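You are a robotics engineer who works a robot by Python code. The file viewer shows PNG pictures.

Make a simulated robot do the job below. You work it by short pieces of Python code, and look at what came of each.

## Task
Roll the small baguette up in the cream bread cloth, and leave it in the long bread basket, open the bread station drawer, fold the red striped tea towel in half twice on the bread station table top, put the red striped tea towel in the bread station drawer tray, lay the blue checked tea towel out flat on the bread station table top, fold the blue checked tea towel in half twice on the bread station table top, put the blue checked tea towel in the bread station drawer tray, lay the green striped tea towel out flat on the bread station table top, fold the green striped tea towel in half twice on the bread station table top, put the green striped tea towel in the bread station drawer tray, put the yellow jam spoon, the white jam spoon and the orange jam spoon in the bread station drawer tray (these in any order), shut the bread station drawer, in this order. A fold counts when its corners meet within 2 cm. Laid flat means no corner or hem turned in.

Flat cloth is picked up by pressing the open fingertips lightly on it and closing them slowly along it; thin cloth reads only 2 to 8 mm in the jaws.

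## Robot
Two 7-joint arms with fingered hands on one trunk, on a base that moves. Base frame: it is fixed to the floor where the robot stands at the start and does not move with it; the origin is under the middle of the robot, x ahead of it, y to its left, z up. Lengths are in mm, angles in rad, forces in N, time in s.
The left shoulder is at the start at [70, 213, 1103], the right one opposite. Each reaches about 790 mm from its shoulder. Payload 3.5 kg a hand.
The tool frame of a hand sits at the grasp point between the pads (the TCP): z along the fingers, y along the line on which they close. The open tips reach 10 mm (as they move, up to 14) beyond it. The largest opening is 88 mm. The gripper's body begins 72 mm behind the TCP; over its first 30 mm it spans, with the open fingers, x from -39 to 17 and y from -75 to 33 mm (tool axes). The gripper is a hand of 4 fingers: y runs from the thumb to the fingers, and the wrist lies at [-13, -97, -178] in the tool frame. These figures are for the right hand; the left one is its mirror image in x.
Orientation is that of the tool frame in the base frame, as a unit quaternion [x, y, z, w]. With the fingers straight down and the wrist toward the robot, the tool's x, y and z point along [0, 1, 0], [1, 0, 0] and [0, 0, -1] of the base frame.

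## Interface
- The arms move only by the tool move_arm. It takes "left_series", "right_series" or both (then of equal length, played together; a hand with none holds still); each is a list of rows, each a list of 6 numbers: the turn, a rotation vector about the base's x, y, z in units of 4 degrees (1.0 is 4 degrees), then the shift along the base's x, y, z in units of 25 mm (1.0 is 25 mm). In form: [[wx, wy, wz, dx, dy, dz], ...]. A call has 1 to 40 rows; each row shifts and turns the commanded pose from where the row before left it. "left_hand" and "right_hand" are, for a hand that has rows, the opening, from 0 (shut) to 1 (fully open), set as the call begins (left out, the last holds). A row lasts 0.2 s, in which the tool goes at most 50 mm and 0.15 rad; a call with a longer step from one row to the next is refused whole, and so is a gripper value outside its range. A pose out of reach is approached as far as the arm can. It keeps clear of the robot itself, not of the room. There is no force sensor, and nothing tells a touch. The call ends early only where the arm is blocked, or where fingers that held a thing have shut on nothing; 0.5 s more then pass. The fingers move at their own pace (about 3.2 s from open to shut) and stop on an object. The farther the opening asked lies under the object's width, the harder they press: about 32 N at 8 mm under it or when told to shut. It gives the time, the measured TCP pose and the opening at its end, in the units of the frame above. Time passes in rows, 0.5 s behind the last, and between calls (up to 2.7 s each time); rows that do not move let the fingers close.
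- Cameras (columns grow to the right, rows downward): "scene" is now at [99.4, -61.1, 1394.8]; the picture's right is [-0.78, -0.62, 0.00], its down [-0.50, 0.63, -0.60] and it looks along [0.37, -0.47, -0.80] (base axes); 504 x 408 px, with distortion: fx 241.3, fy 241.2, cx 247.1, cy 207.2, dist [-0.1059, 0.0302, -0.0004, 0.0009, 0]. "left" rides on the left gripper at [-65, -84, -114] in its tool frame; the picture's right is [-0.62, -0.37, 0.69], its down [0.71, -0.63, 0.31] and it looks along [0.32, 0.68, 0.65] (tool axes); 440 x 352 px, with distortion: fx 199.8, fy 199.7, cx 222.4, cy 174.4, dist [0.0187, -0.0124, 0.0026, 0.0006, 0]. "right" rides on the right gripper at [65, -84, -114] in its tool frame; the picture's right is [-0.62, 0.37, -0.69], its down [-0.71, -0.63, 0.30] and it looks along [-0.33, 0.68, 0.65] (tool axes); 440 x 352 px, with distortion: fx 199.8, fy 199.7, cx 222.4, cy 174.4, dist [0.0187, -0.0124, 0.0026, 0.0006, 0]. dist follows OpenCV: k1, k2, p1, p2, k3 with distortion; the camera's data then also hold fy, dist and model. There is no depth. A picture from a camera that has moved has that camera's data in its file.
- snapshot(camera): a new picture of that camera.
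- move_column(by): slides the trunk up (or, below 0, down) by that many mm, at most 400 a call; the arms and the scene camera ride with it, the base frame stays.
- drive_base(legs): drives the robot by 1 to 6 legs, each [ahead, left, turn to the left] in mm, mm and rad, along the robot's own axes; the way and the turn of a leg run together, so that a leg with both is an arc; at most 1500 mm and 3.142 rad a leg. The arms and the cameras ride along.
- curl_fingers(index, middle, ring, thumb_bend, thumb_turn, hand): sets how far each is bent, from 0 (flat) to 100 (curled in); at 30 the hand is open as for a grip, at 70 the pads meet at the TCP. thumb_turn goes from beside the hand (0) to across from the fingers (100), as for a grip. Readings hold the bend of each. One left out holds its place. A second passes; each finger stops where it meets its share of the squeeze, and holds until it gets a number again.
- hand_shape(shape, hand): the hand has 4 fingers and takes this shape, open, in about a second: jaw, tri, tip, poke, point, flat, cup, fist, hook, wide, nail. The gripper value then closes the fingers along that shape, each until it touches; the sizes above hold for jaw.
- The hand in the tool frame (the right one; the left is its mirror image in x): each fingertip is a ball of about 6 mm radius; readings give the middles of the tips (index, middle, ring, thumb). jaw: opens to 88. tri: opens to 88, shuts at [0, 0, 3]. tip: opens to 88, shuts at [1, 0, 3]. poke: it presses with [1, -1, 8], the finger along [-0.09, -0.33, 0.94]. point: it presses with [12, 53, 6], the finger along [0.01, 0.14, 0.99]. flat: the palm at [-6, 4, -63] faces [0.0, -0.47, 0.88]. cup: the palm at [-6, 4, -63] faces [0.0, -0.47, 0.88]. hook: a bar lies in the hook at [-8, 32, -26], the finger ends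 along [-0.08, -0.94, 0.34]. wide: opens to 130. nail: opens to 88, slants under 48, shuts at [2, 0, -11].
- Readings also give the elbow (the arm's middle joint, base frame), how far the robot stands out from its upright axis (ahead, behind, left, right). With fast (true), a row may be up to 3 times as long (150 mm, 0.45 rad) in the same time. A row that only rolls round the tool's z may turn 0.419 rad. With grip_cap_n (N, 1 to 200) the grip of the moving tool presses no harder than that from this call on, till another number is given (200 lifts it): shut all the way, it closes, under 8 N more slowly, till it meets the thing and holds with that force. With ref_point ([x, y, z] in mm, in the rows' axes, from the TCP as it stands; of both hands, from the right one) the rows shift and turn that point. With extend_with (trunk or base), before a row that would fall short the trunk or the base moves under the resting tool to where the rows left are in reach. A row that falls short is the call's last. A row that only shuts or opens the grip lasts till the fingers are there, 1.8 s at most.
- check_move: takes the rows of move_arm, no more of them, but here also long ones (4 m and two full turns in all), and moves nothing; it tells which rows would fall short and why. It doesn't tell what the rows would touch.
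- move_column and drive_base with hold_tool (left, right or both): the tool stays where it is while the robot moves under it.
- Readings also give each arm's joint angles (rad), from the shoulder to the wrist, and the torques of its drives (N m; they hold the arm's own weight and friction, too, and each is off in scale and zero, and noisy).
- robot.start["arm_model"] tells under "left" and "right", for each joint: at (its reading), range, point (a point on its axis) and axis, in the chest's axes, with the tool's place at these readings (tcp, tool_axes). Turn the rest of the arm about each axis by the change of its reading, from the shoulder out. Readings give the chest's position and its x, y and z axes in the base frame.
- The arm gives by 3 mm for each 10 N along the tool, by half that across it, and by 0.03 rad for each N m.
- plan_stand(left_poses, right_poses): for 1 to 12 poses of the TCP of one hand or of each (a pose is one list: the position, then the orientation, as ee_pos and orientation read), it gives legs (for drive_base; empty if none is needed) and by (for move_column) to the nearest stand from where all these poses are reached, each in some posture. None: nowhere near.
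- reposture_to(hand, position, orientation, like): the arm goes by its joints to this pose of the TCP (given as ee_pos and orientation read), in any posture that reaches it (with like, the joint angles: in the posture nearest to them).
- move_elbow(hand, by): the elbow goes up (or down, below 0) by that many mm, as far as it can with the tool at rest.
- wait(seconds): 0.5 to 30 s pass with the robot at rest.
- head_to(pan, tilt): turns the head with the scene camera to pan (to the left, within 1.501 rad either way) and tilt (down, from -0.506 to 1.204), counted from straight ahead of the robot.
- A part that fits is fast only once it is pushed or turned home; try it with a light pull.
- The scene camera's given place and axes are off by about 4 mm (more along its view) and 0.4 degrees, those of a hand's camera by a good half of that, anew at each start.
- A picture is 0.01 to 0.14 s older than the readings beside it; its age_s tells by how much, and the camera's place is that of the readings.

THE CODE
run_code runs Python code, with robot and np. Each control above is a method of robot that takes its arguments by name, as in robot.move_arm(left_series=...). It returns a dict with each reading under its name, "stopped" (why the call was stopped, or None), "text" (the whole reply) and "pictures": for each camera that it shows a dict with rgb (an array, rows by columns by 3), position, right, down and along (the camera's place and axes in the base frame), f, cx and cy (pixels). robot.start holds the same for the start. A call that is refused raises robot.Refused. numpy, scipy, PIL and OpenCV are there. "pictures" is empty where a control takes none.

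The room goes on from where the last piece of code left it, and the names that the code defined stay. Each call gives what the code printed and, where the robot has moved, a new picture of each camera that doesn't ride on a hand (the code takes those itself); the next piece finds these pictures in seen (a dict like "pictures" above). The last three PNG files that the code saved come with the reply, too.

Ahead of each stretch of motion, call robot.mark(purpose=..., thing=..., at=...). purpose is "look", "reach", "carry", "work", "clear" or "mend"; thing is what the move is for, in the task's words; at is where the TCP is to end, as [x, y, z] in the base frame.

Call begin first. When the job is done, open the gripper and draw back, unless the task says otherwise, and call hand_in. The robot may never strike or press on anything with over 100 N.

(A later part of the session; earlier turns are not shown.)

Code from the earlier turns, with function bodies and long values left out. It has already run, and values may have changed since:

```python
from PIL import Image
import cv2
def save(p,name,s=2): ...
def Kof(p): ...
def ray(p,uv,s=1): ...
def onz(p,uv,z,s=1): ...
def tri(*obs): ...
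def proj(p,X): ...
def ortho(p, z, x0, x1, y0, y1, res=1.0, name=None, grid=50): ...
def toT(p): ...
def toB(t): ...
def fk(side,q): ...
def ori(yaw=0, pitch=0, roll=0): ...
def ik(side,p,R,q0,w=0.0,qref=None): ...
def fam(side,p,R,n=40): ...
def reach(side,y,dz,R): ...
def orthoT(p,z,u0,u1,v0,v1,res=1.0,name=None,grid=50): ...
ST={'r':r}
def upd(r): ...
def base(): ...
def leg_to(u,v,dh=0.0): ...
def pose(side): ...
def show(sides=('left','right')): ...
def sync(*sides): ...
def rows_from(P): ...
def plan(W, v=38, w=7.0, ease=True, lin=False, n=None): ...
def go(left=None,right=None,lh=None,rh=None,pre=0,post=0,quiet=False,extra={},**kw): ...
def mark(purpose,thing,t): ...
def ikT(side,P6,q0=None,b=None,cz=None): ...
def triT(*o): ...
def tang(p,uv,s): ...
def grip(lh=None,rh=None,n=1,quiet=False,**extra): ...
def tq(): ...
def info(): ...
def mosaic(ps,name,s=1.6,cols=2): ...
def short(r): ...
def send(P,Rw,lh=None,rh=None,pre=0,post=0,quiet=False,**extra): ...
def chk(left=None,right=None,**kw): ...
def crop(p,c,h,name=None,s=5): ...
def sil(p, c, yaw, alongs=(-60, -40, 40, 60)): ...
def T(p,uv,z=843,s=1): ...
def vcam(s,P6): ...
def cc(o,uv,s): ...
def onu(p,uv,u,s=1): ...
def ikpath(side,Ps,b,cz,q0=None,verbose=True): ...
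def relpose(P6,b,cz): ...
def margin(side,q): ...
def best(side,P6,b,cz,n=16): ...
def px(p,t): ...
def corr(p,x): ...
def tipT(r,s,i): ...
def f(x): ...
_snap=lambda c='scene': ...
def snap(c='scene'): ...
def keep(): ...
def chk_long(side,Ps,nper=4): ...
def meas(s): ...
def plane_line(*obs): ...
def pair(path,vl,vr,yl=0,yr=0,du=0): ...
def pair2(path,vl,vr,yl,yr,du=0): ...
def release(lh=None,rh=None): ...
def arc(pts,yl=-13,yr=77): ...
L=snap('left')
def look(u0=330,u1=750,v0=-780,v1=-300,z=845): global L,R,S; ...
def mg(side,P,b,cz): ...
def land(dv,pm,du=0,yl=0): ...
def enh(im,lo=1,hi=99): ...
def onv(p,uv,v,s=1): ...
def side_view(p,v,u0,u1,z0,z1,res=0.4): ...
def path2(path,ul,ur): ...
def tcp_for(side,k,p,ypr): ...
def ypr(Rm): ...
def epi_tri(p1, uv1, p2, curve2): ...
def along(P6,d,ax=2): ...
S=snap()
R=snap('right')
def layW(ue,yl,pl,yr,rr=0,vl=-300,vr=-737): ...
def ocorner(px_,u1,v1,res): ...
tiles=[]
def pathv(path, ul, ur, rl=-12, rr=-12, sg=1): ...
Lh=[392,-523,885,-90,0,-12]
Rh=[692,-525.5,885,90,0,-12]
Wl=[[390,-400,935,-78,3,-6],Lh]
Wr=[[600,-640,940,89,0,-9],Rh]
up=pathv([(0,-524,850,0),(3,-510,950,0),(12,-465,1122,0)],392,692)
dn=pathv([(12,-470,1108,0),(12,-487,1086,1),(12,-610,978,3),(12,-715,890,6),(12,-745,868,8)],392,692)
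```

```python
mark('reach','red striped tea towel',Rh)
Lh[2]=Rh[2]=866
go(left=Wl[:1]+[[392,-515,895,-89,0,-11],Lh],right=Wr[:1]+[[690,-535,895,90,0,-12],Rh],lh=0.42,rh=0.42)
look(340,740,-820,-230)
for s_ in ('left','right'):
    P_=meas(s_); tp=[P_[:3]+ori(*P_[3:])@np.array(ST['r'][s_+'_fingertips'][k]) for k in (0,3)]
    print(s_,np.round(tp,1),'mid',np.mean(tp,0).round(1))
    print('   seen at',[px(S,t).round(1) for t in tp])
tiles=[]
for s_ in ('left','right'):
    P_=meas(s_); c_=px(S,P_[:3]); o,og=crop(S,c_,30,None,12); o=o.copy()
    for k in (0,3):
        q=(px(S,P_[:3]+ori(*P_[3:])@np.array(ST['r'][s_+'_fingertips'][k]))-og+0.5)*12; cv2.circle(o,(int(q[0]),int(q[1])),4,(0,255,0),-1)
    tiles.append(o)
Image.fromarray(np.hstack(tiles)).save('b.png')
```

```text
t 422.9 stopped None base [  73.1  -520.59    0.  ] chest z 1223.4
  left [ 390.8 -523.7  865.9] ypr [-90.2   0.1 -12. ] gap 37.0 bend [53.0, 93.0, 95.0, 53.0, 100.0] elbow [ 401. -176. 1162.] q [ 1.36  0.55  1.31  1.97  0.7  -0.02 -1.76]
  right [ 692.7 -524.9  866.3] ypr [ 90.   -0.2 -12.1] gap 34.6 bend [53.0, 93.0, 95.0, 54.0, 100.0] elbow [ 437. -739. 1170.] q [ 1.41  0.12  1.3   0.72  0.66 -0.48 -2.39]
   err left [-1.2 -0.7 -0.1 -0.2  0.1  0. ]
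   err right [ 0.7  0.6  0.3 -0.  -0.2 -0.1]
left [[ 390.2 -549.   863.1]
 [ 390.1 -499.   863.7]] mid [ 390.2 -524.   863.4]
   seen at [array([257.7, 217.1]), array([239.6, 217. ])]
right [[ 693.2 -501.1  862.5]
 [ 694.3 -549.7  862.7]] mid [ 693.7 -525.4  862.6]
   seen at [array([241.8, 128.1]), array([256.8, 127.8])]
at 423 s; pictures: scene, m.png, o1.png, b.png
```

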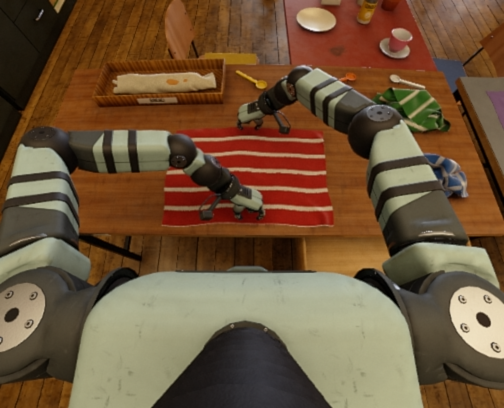

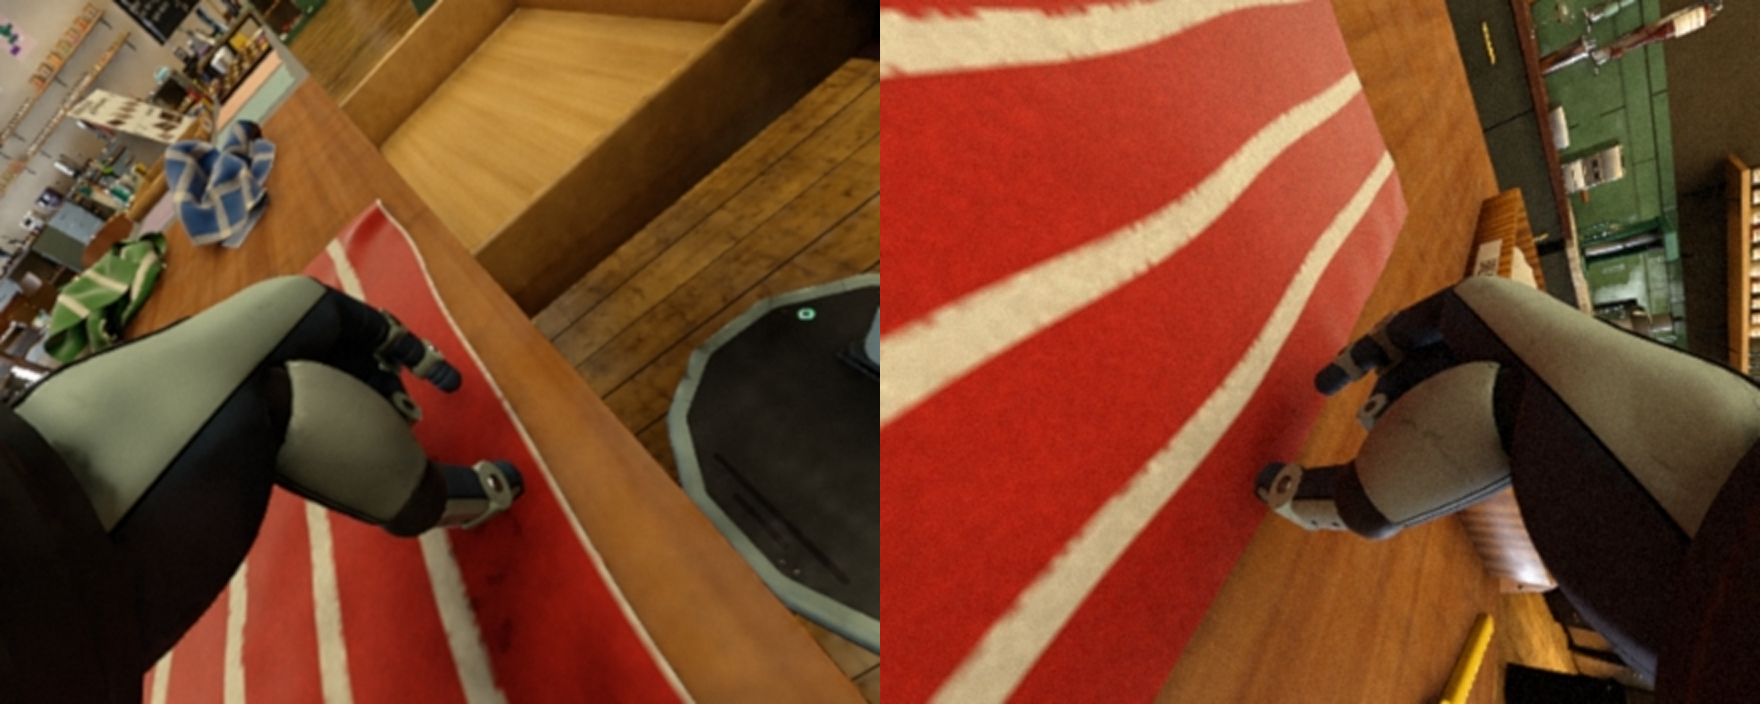

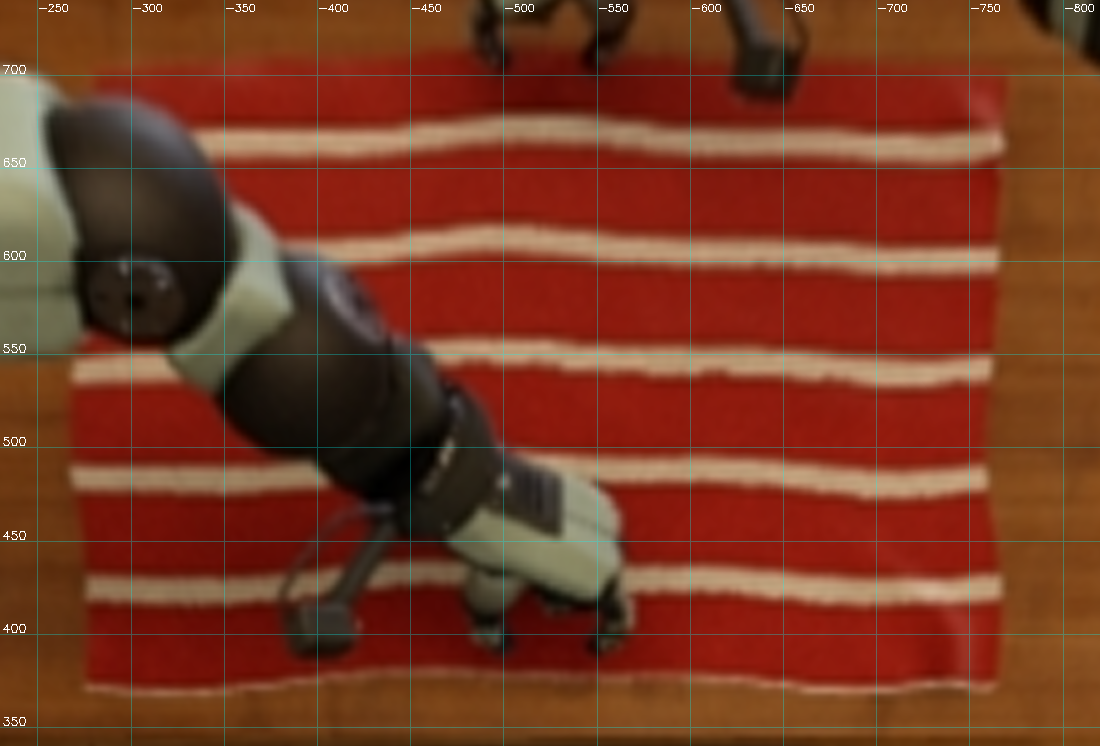

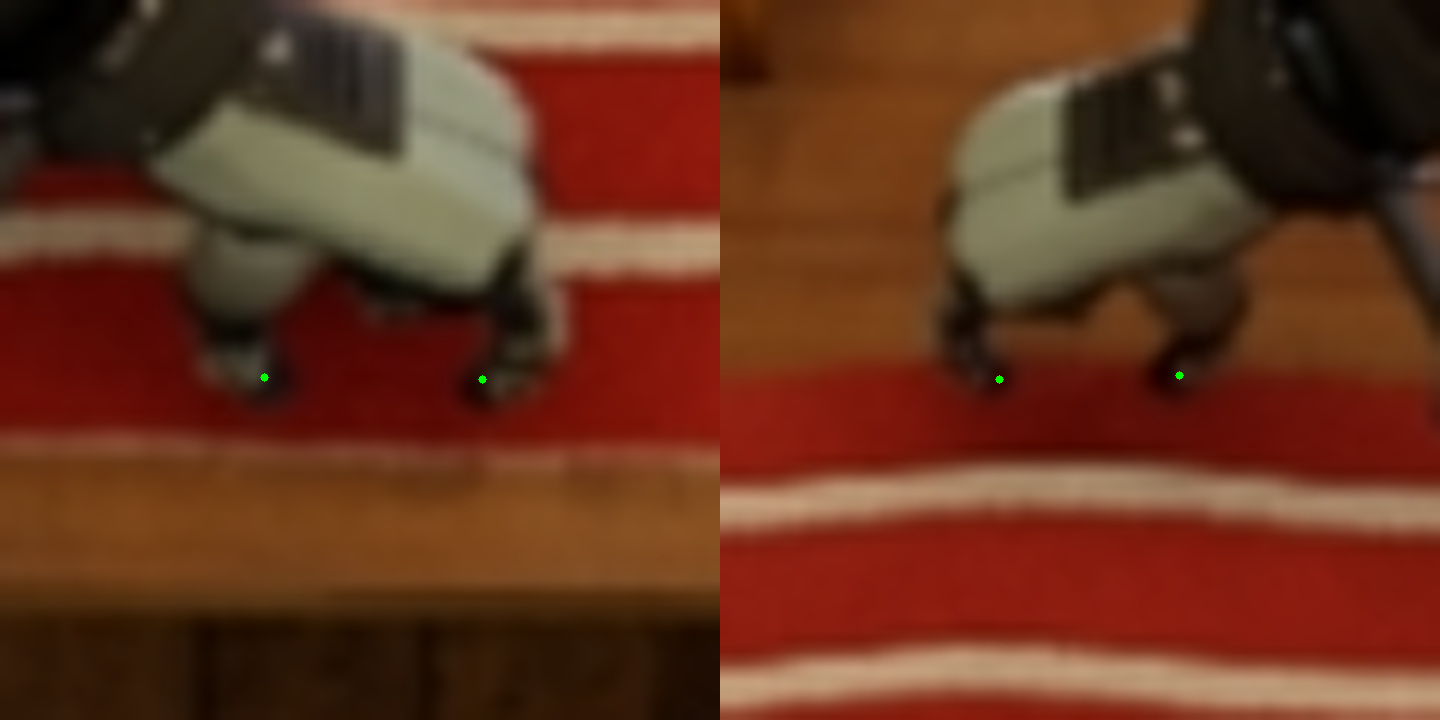

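```python
go(left=[[393,-521.8,848.5,-90,0,-12]],right=[[692,-526.5,847,90,0,-12]],v=9)
grip(lh=0,rh=0,grip_cap_n=22)
if max(ST['r']['left_finger_gap'],ST['r']['right_finger_gap'])>9: grip(lh=0,rh=0)
look(340,740,-820,-230)
```

```text
t 424.3 stopped None base [  73.1  -520.59    0.  ] chest z 1223.9
  left [ 392.1 -523.2  851.5] ypr [-90.1   0.  -11.9] gap 37.6 bend [53.0, 93.0, 95.0, 52.0, 100.0] elbow [ 398. -177. 1150.] q [ 1.32  0.54  1.31  1.93  0.69 -0.01 -1.81]
  right [ 693.5 -525.9  851.3] ypr [ 90.   -0.1 -12.3] gap 36.1 bend [53.0, 93.0, 95.0, 53.0, 100.0] elbow [ 435. -728. 1160.] q [ 1.38  0.09  1.26  0.64  0.62 -0.52 -2.4 ]
   err left [-0.9 -1.4  3.  -0.1  0.   0.1]
   err right [ 1.5  0.6  4.3 -0.  -0.1 -0.3]
t 427.2 stopped None base [  73.12 -520.68    0.  ] chest z 1223.8
  left [ 392.  -522.5  851.9] ypr [-90.1   0.1 -11.9] gap 0.0 bend [71.0, 97.0, 98.0, 69.0, 100.0] elbow [ 398. -176. 1150.] q [ 1.32  0.55  1.31  1.93  0.69 -0.01 -1.82]
  right [ 692.7 -524.7  851.7] ypr [ 90.1   0.  -12.3] gap 0.0 bend [68.0, 98.0, 99.0, 70.0, 100.0] elbow [ 435. -728. 1159.] q [ 1.38  0.08  1.26  0.64  0.62 -0.52 -2.4 ]
   tips [[-2.2, 0.1, 3.5], [6.6, -3.0, -43.8], [21.3, -6.0, -49.9], [-1.8, -8.3, 3.1]] err [-1.  -0.7  3.4 -0.1  0.1  0.1]
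   tips [[1.7, 3.6, 4.0], [-6.9, -2.3, -46.1], [-20.3, -5.9, -51.9], [-1.0, -6.0, 2.7]] err [ 0.7  1.8  4.7  0.1  0.  -0.3]
at 427 s; pictures: scene, m.png, o1.png
```

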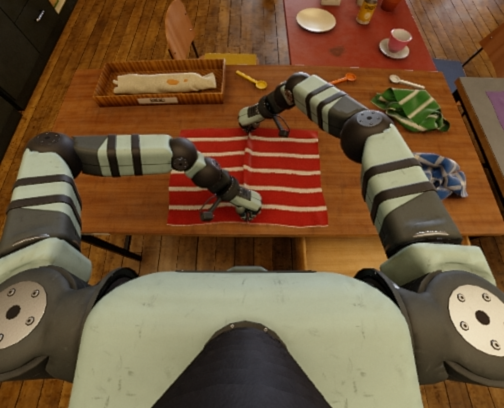

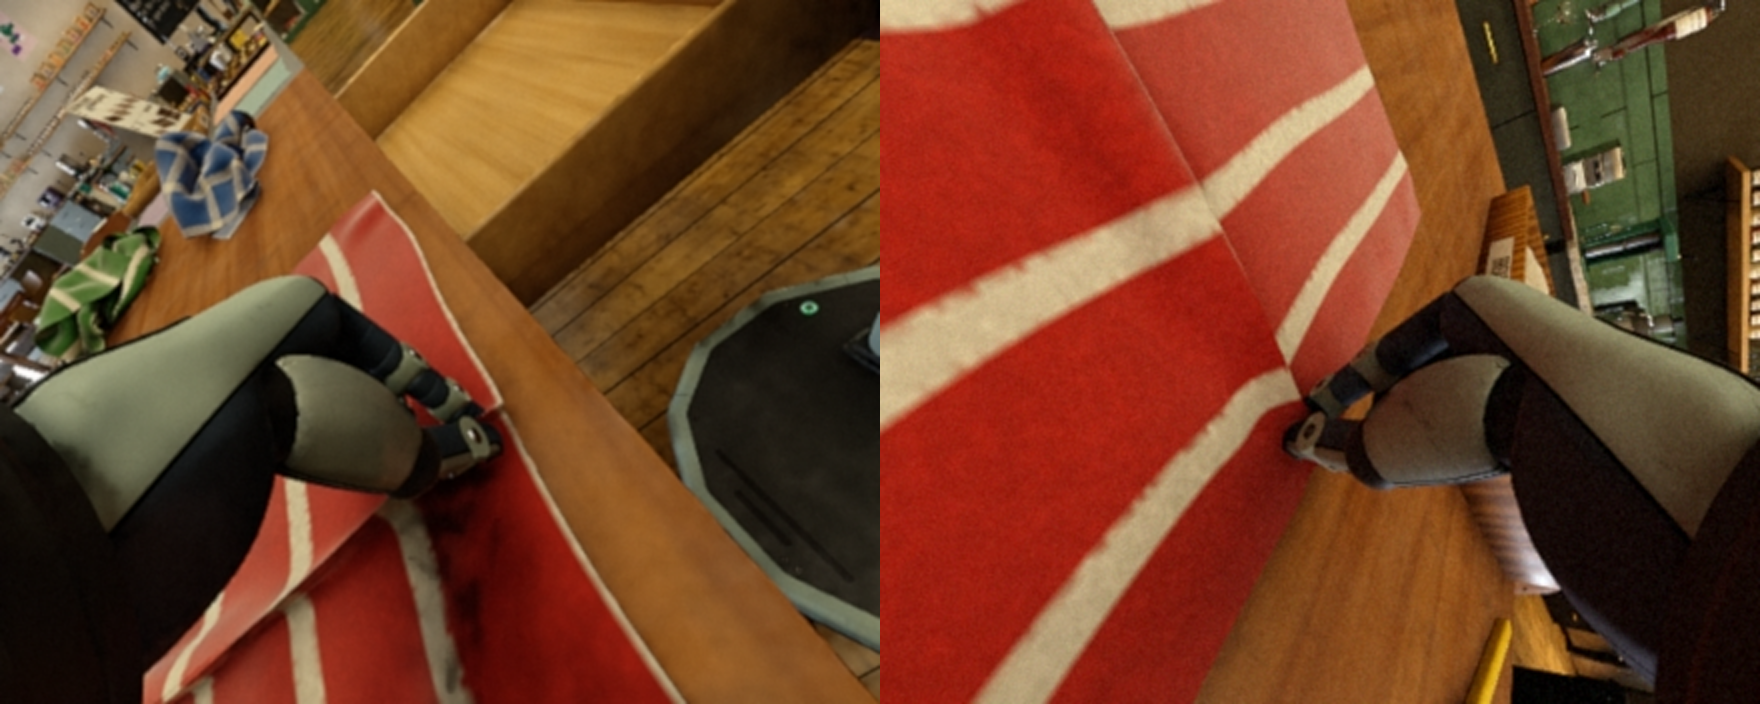

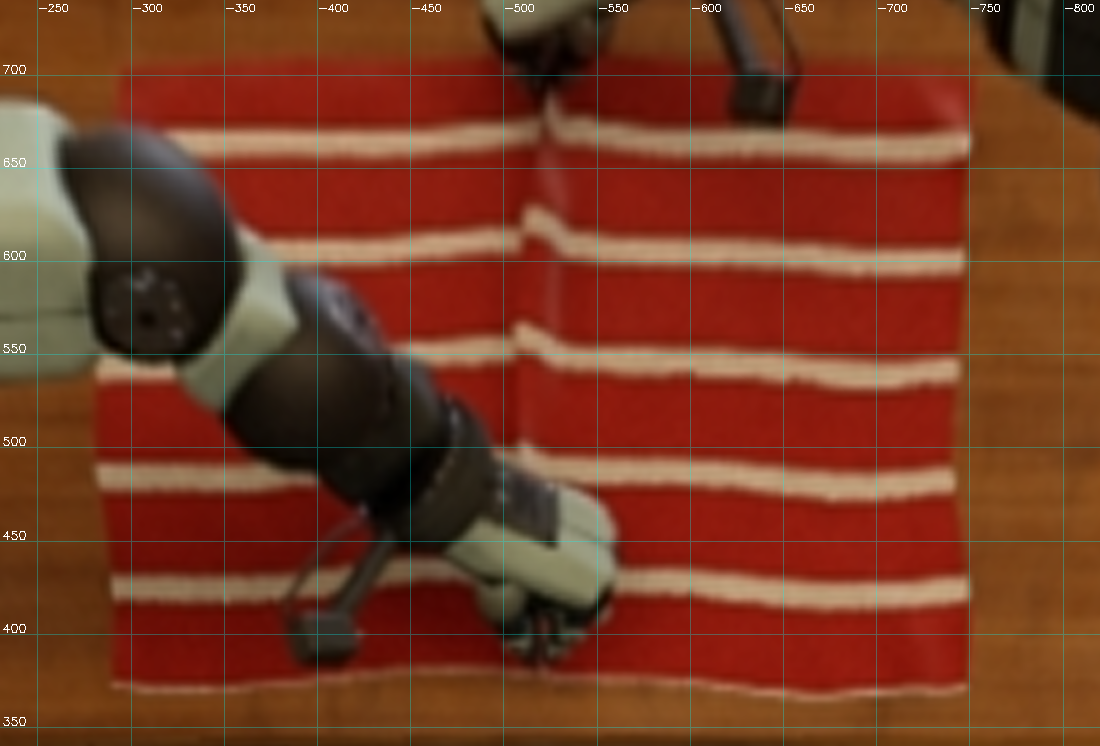

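```python
def pv(path,ul,ur,dvl=0,dvr=0):
    W=pathv(path,ul,ur)
    for p in W['left']: p[1]+=dvl
    for p in W['right']: p[1]+=dvr
    return W
up=pv([(0,-523,880,0),(3,-510,960,0),(12,-465,1122,0)],392.5,693,-1.5,0)
dn=pv([(12,-470,1108,0),(12,-487,1086,1),(12,-610,978,3),(12,-715,890,6),(12,-745,868,8)],392.5,693,-3,0)
mark('work','red striped tea towel',dn['right'][-1])
go(v=30,post=2,quiet=True,**up)
L=snap('left');R=snap('right');S=snap(); mosaic([L,R],'a.png',2)
print(ST['r']['left_fingertips'],ST['r']['right_fingertips'])
go(v=25,**dn)
look(340,760,-820,-400)
```

```text
[[-2.4, 1.2, 2.2], [7.0, -1.7, -49.2], [20.9, -3.3, -54.7], [-0.6, -7.4, 3.6]] [[0.8, 4.3, 4.4], [-6.3, -1.8, -48.4], [-20.6, -3.9, -55.3], [-0.7, -4.9, 3.2]]
t 437.7 stopped None base [  73.1  -520.59    0.  ] chest z 1222.7
  left [ 403.9 -749.1  869.1] ypr [-90.1  -7.8 -11.8] gap 0.0 bend [70.0, 100.0, 100.0, 70.0, 100.0] elbow [ 410. -428. 1179.] q [ 1.44 -0.34  1.28  1.18  0.78 -0.17 -1.51]
  right [ 704.9 -745.2  869.2] ypr [ 89.9   7.8 -12.4] gap 0.0 bend [68.0, 100.0, 100.0, 70.0, 100.0] elbow [ 418. -831. 1161.] q [ 1.4   0.43  1.12  0.5   0.51 -1.04 -2.56]
   err left [-0.6 -1.1  1.1 -0.1  0.2  0.2]
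   err right [-0.1 -0.2  1.2 -0.1 -0.2 -0.4]
at 438 s; pictures: scene, a.png, m.png, o1.png
```

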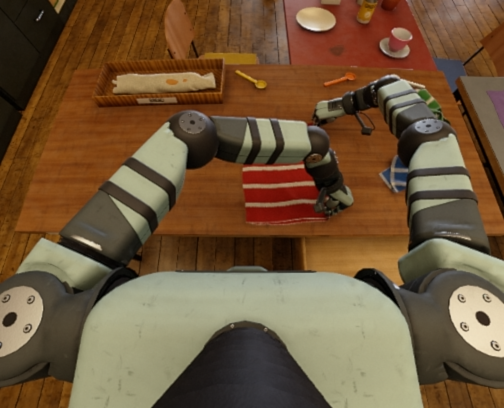

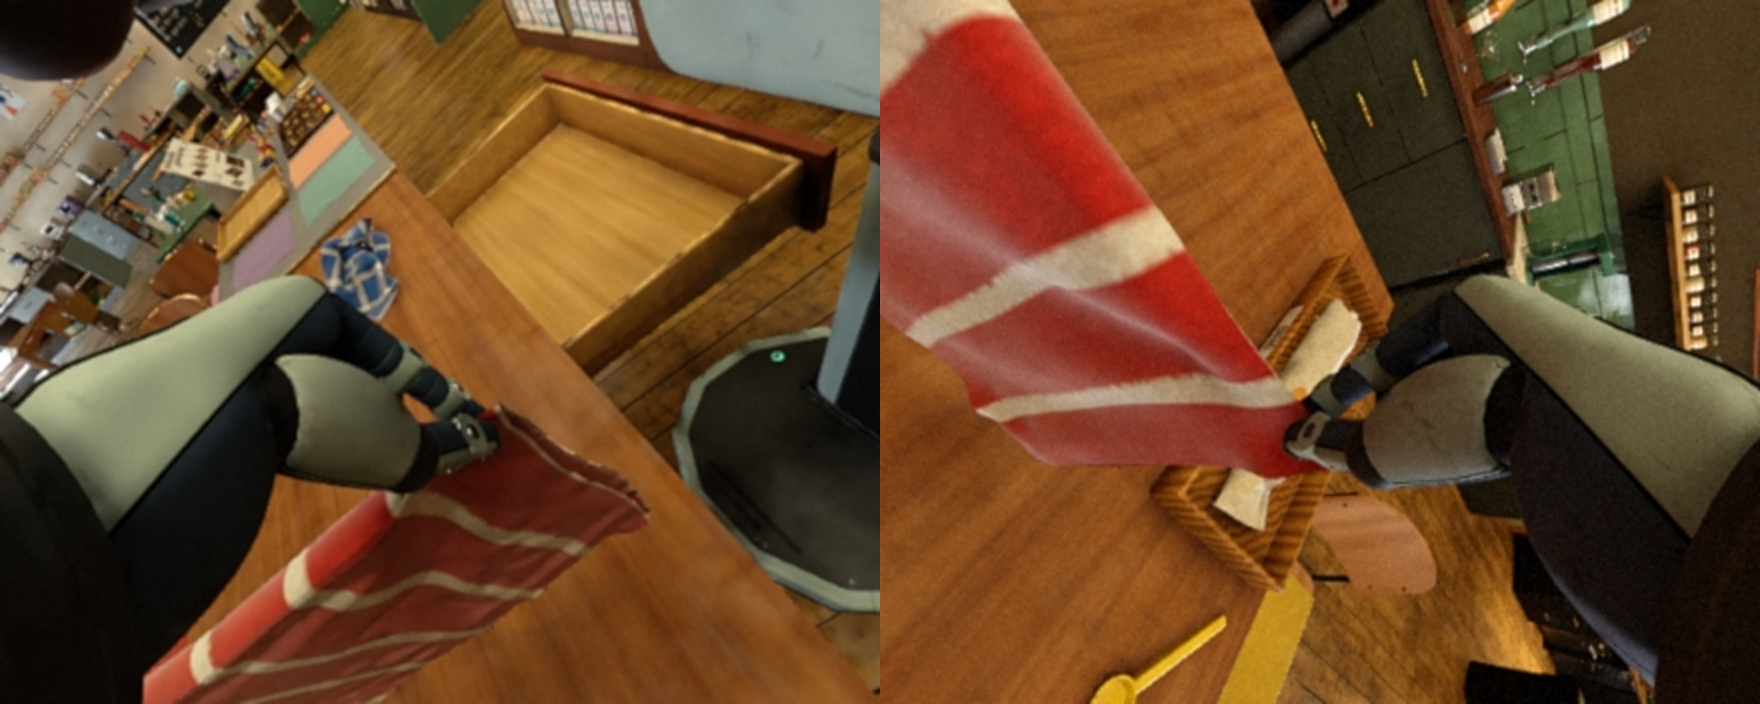

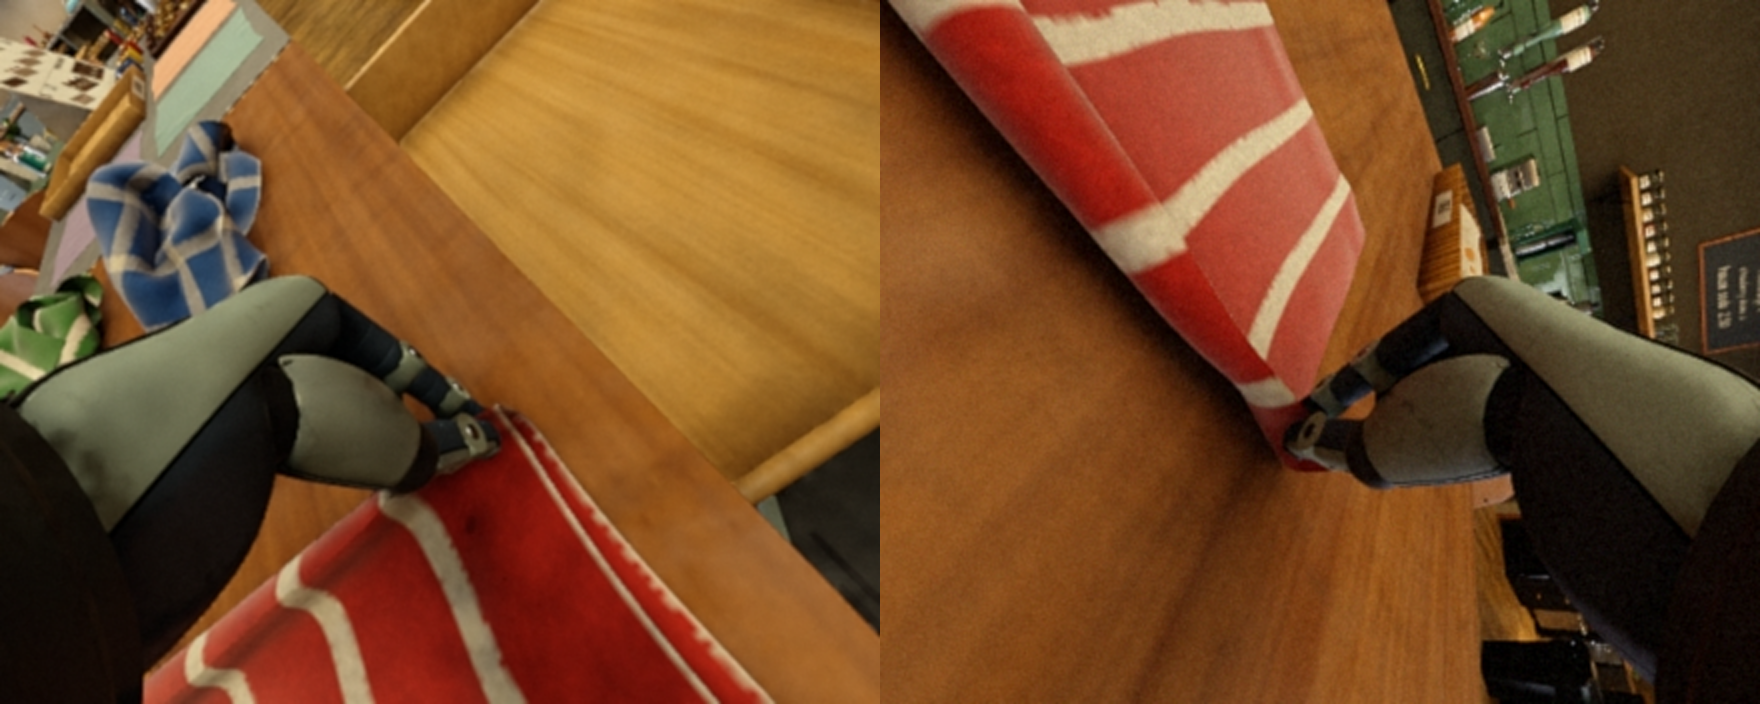

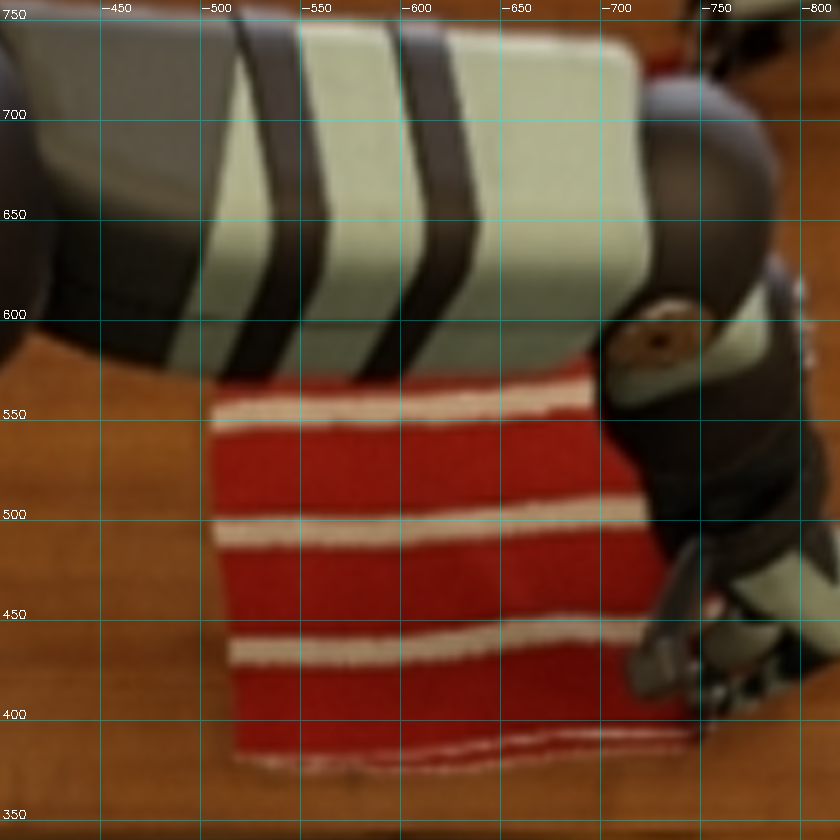

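```python
mark('clear','red striped tea towel',[560,-800,930])
release(lh=0.45,rh=0.45)
Wl=[[400,-745,905,-90,-5,-10],[450,-600,945,-65,0,-5],[540,-450,935,-20,0,0]]
Wr=[[708,-750,905,90,5,-10],[650,-790,940,55,0,-5],[555,-800,930,10,0,0]]
if chk(left=Wl,right=Wr):
    go(left=Wl,right=Wr,lh=0.5,rh=0.5)
    look(340,760,-820,-420)
```

```text
gaps 40.1 38.4
15 rows: every row is in reach
t 443.1 stopped None base [  73.1  -520.59    0.  ] chest z 1223.4
  left [ 539.2 -451.1  935.8] ypr [-20.1  -0.1  -0.1] gap 43.3 bend [50.0, 93.0, 95.0, 51.0, 100.0] elbow [ 404. -167. 1228.] q [ 1.61  0.58  1.34  2.07  1.04  0.64 -0.57]
  right [ 555.  -799.7  930.5] ypr [ 9.8  0.1 -0.2] gap 42.2 bend [50.0, 93.0, 95.0, 51.0, 100.0] elbow [  267. -1002.  1203.] q [ 1.41  1.25  1.54  2.06  0.86  0.48 -1.12]
   err left [-0.8 -1.1  0.8 -0.1 -0.1 -0.1]
   err right [ 0.   0.3  0.5 -0.2  0.1 -0.2]
at 443 s; pictures: scene, m.png, o1.png
```

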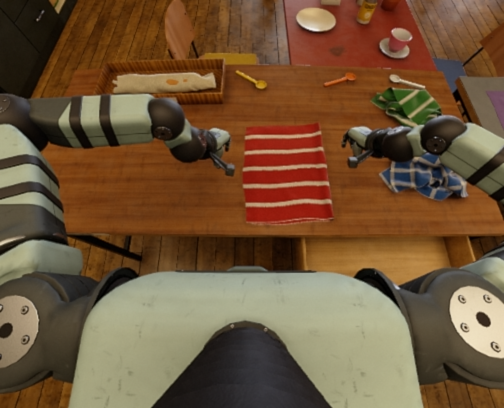

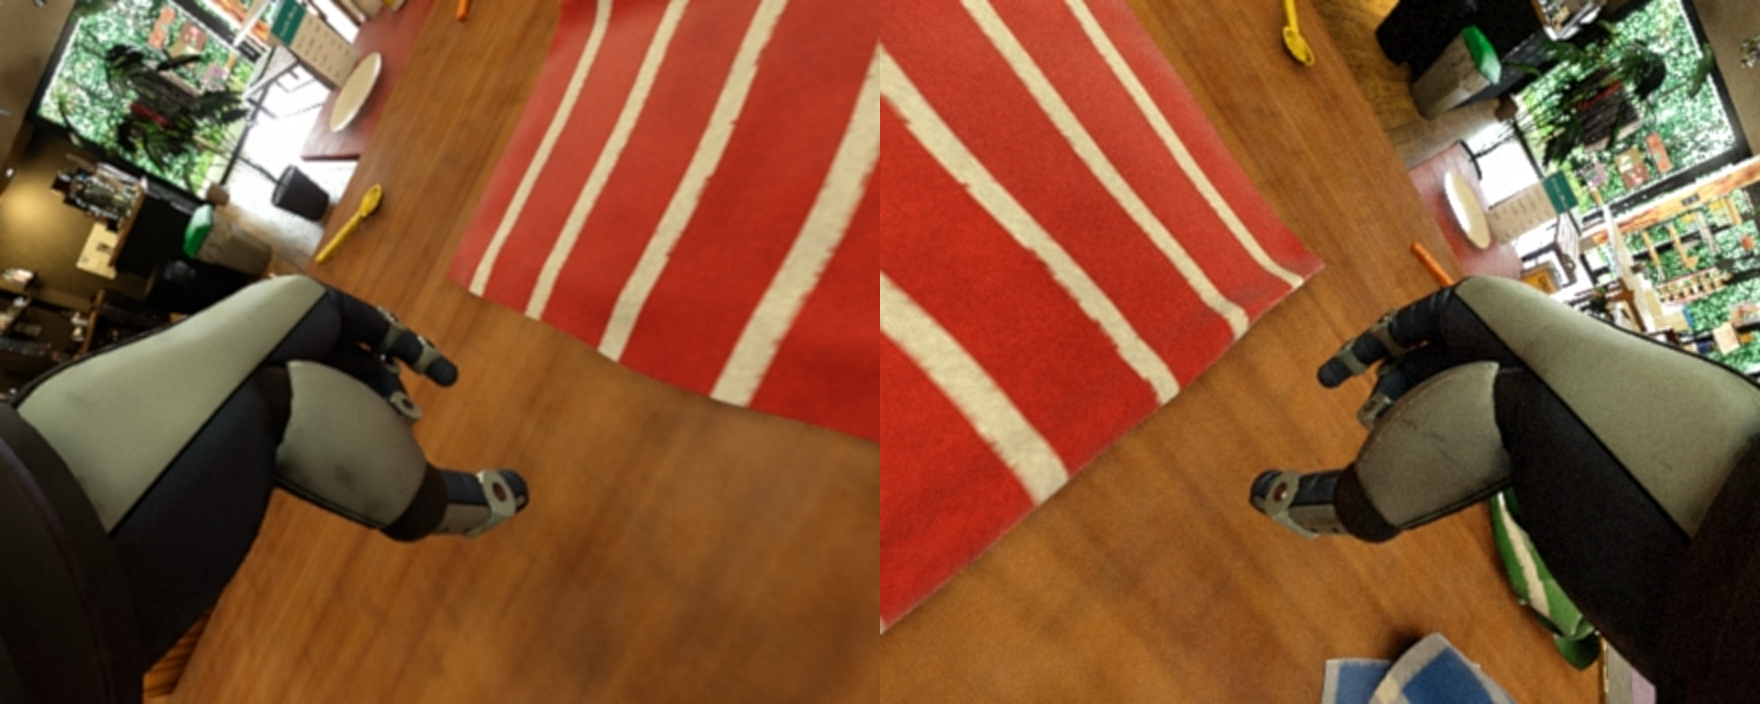

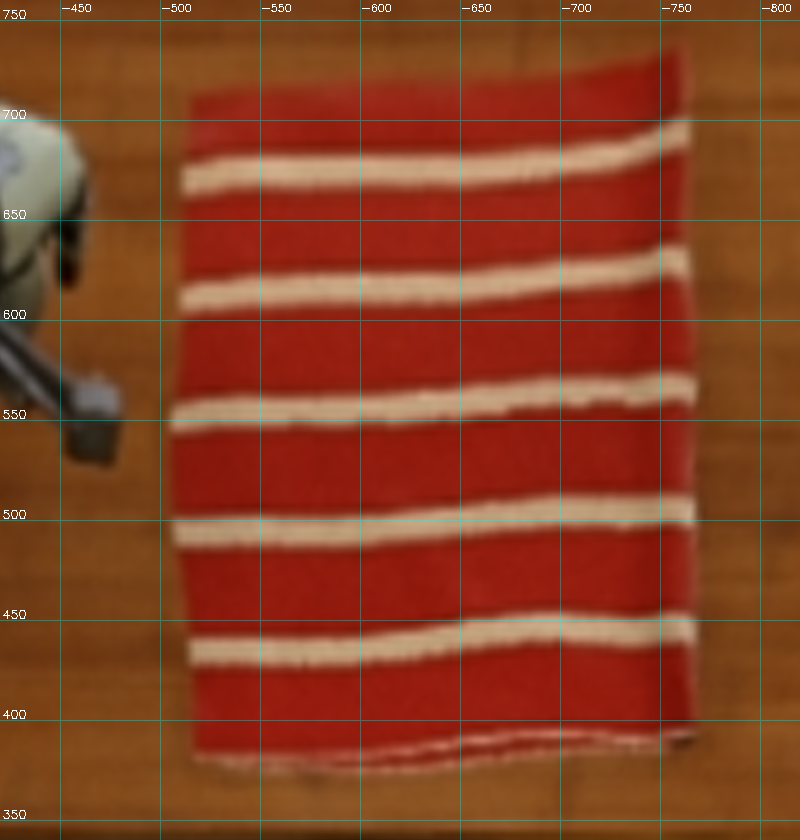

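```python
tiles=[]
for (u,v) in ((713,-520),(725,-755),(382,-530),(390,-755)):
    tiles.append(orthoT(S,845,u-35,u+35,v-40,v+40,0.15,grid=10))
Image.fromarray(np.vstack([np.hstack(tiles[:2]),np.hstack(tiles[2:])])).save('b.png')
Image.fromarray(np.hstack([enh(orthoT(L,845,520,740,-600,-480,0.25,grid=20)),enh(orthoT(R,850,520,740,-800,-680,0.25,grid=20))])).save('a.png')
print(triT((R,(445,265),2),(S,px(S,[737,-760,845]),1)))
```

```text
(array([ 734.4, -759.8,  849.6]), [1.6, 1.6])
at 443 s; pictures: b.png, a.png
```

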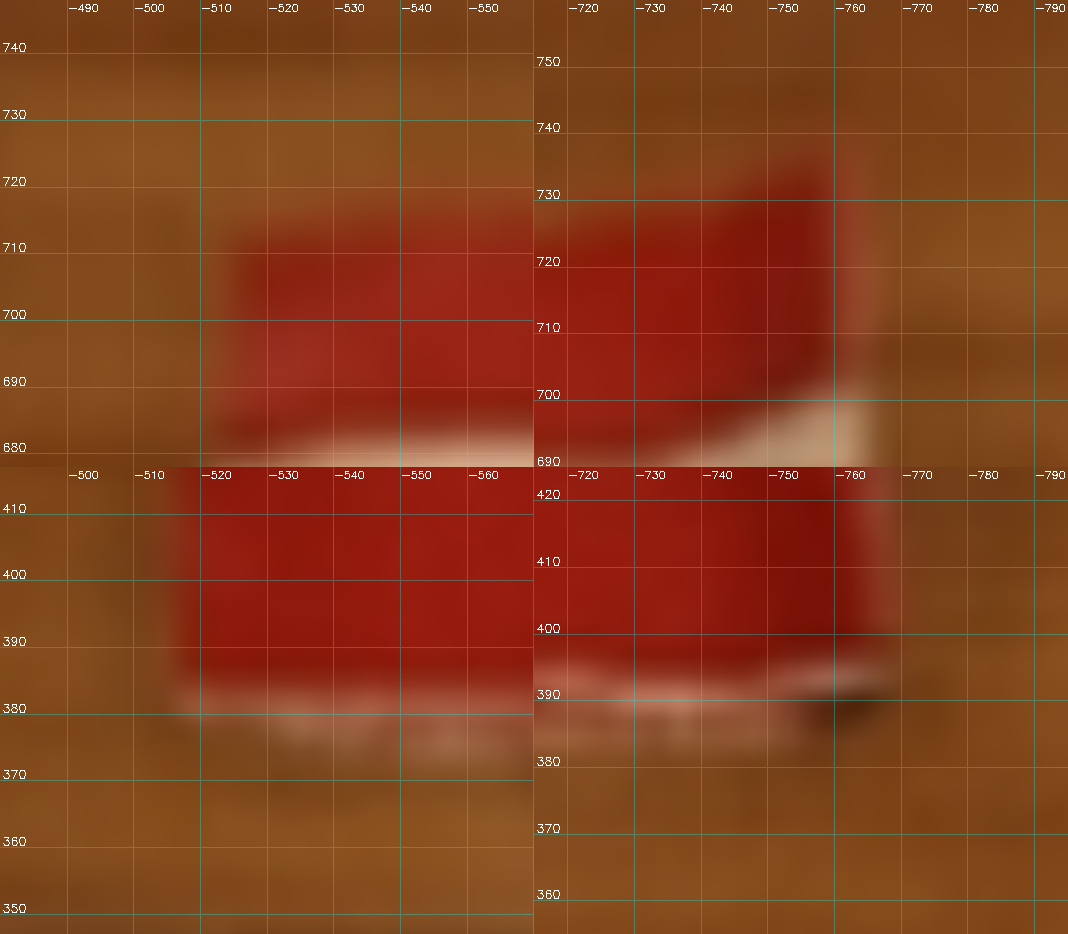

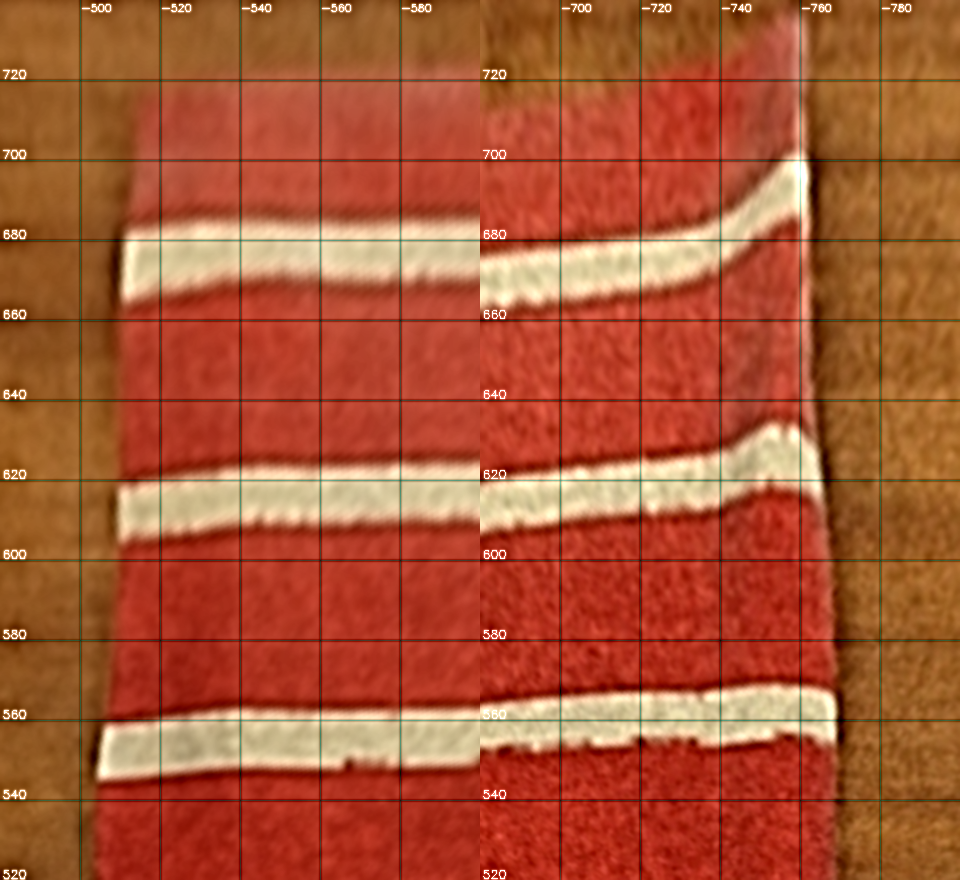

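```python
def pu(path,vl,vr,yl=0,yr=0):
    # path: (u,dv,z,pitch)
    return dict(left=[[u,vl+dv,z,yl,p,0] for u,dv,z,p in path],right=[[u,vr+dv,z,yr,p,0] for u,dv,z,p in path])
Lh=[551,-544,866,0,0,0]; Rh=[553,-744,872,0,0,0]
up=pu([(552,0,850,0),(570,10,930,0),(640,60,1032,0)],-544,-744)
dn=pu([(636,60,1016,0),(612,60,997,1),(545,60,950,5),(481,60,893,9),(454,60,866,11)],-544,-744)
chk_long('left',[Lh]+up['left']+dn['left']); chk_long('right',[Rh]+up['right']+dn['right'])
```

```text
every row is in reach
every row is in reach
at 443 s; pictures: scene
```

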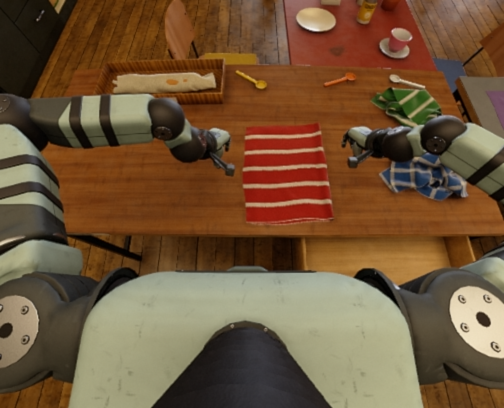

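```python
Lg=[551.5,-544,848.5,0,0,0]; Rg=[553,-744,847,0,0,0]
mark('reach','red striped tea towel',Rg)
go(left=[[550,-535,890,-2,0,0],[551.5,-544,864,0,0,0]],right=[[553,-750,895,1,0,0],[553,-744,866,0,0,0]],v=28,quiet=True)
go(left=[Lg],right=[Rg],v=9)
grip(lh=0,rh=0,grip_cap_n=24)
if max(ST['r']['left_finger_gap'],ST['r']['right_finger_gap'])>9: grip(lh=0,rh=0)
look(340,760,-820,-420)
```

```text
t 446.0 stopped None base [  73.1  -520.59    0.  ] chest z 1223.2
  left [ 550.8 -545.6  853.4] ypr [0.3 0.4 0.1] gap 43.5 bend [50.0, 93.0, 95.0, 50.0, 100.0] elbow [ 436. -331. 1195.] q [1.52 0.   1.15 1.6  1.17 0.72 0.03]
  right [ 553.5 -744.3  851.2] ypr [-0.2  0.2  0. ] gap 42.4 bend [50.0, 93.0, 95.0, 51.0, 100.0] elbow [ 322. -964. 1164.] q [ 1.26  1.    1.42  1.98  0.73  0.8  -0.9 ]
   err left [-0.7 -1.6  4.9  0.3  0.4  0.1]
   err right [ 0.5 -0.3  4.2 -0.2  0.2  0. ]
t 448.7 stopped None base [  73.1  -520.59    0.  ] chest z 1223.0
  left [ 550.3 -545.5  852.6] ypr [0.1 0.2 0. ] gap 8.4 bend [72.0, 98.0, 99.0, 64.0, 100.0] elbow [ 436. -331. 1195.] q [1.51 0.   1.15 1.6  1.17 0.72 0.03]
  right [ 553.4 -742.8  851.7] ypr [-0.2  0.1  0.1] gap 0.0 bend [70.0, 97.0, 98.0, 68.0, 100.0] elbow [ 322. -963. 1164.] q [ 1.26  1.    1.42  1.98  0.74  0.79 -0.9 ]
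   tips [[-2.2, 3.5, 1.4], [6.8, -3.6, -45.6], [20.4, -5.7, -50.8], [-0.9, -10.3, 0.7]] err [-1.2 -1.5  4.1  0.1  0.2  0. ]
   tips [[2.5, 2.3, 2.7], [-6.8, -2.3, -45.6], [-21.5, -6.5, -52.0], [-0.6, -9.5, 3.4]] err [ 0.4  1.2  4.7 -0.2  0.1  0.1]
at 449 s; pictures: scene, m.png, o1.png
```

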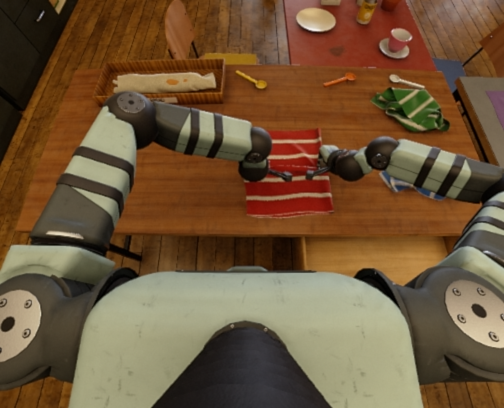

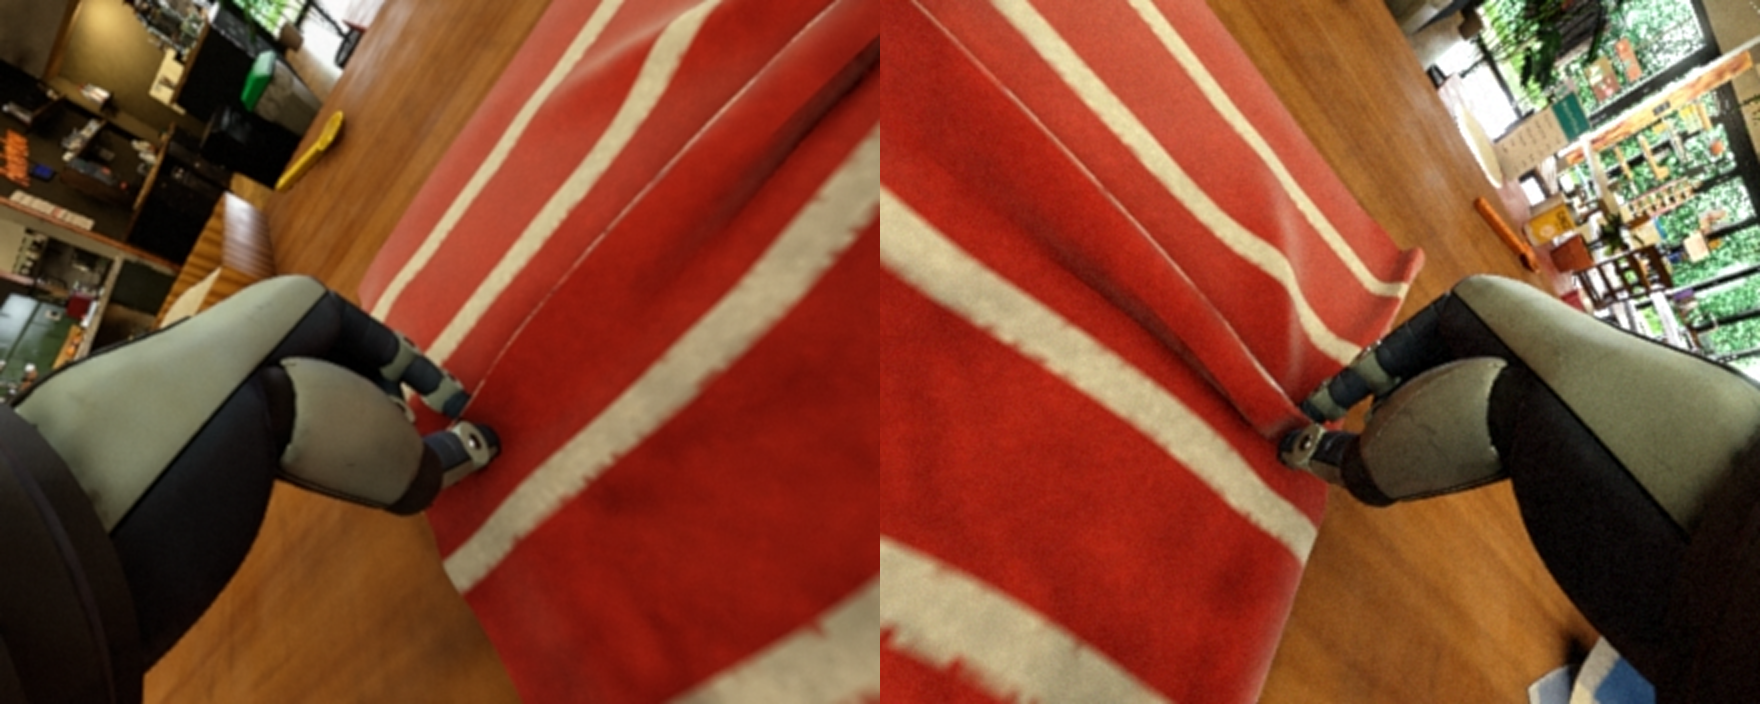

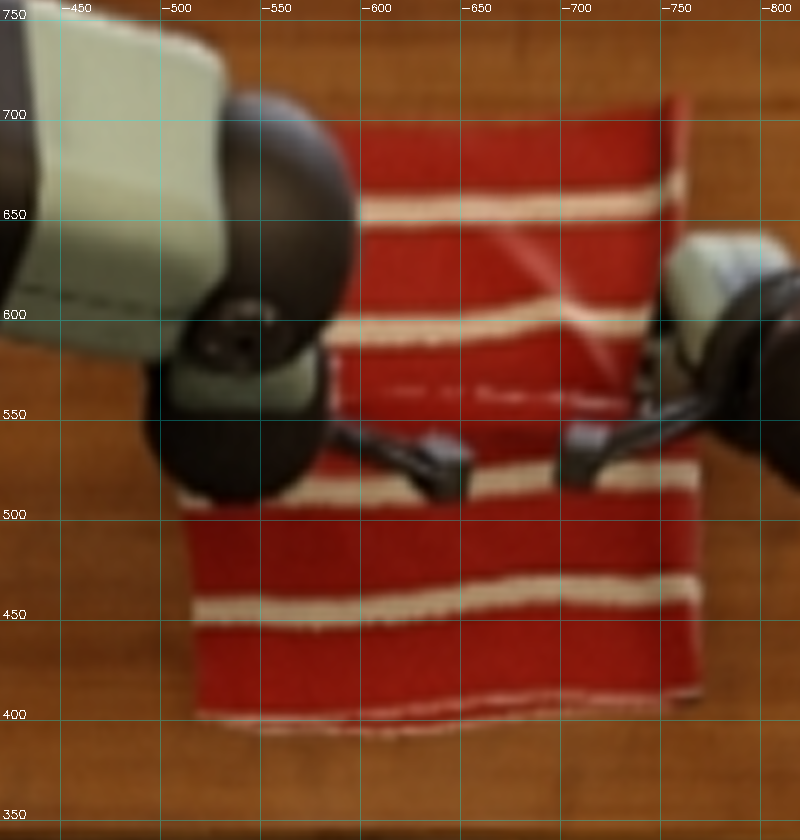

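```python
def pu2(path,vl,vr,dur=0):
    W=pu(path,vl,vr)
    for p in W['right']: p[0]+=dur
    return W
up=pu2([(552,0,885,0),(580,20,950,0),(640,60,1032,0)],-544.5,-743,1)
dn=pu2([(636,60,1016,0),(612,60,997,1),(545,60,950,5),(481,60,893,9),(454,60,866,11)],-544.5,-743,0)
mark('work','red striped tea towel',dn['right'][-1])
go(v=25,post=1,quiet=True,**up)
L=snap('left');R=snap('right');S=snap(); mosaic([L,R],'a.png',2)
print(ST['r']['left_fingertips'],ST['r']['right_fingertips'],ST['r']['left_bend'],ST['r']['right_bend'])
crop(S,(280,120),70,'c.png',8)
```

```text
[[-1.8, 1.2, 3.0], [7.2, -1.8, -50.3], [21.7, -4.0, -55.4], [0.5, -11.2, 2.9]] [[2.5, 2.3, 2.7], [-6.5, -2.3, -49.5], [-20.9, -4.3, -55.4], [-2.1, -10.2, 3.5]] [71.0, 100.0, 100.0, 66.0, 100.0] [70.0, 100.0, 100.0, 68.0, 100.0]
at 453 s; pictures: scene, a.png, c.png
```

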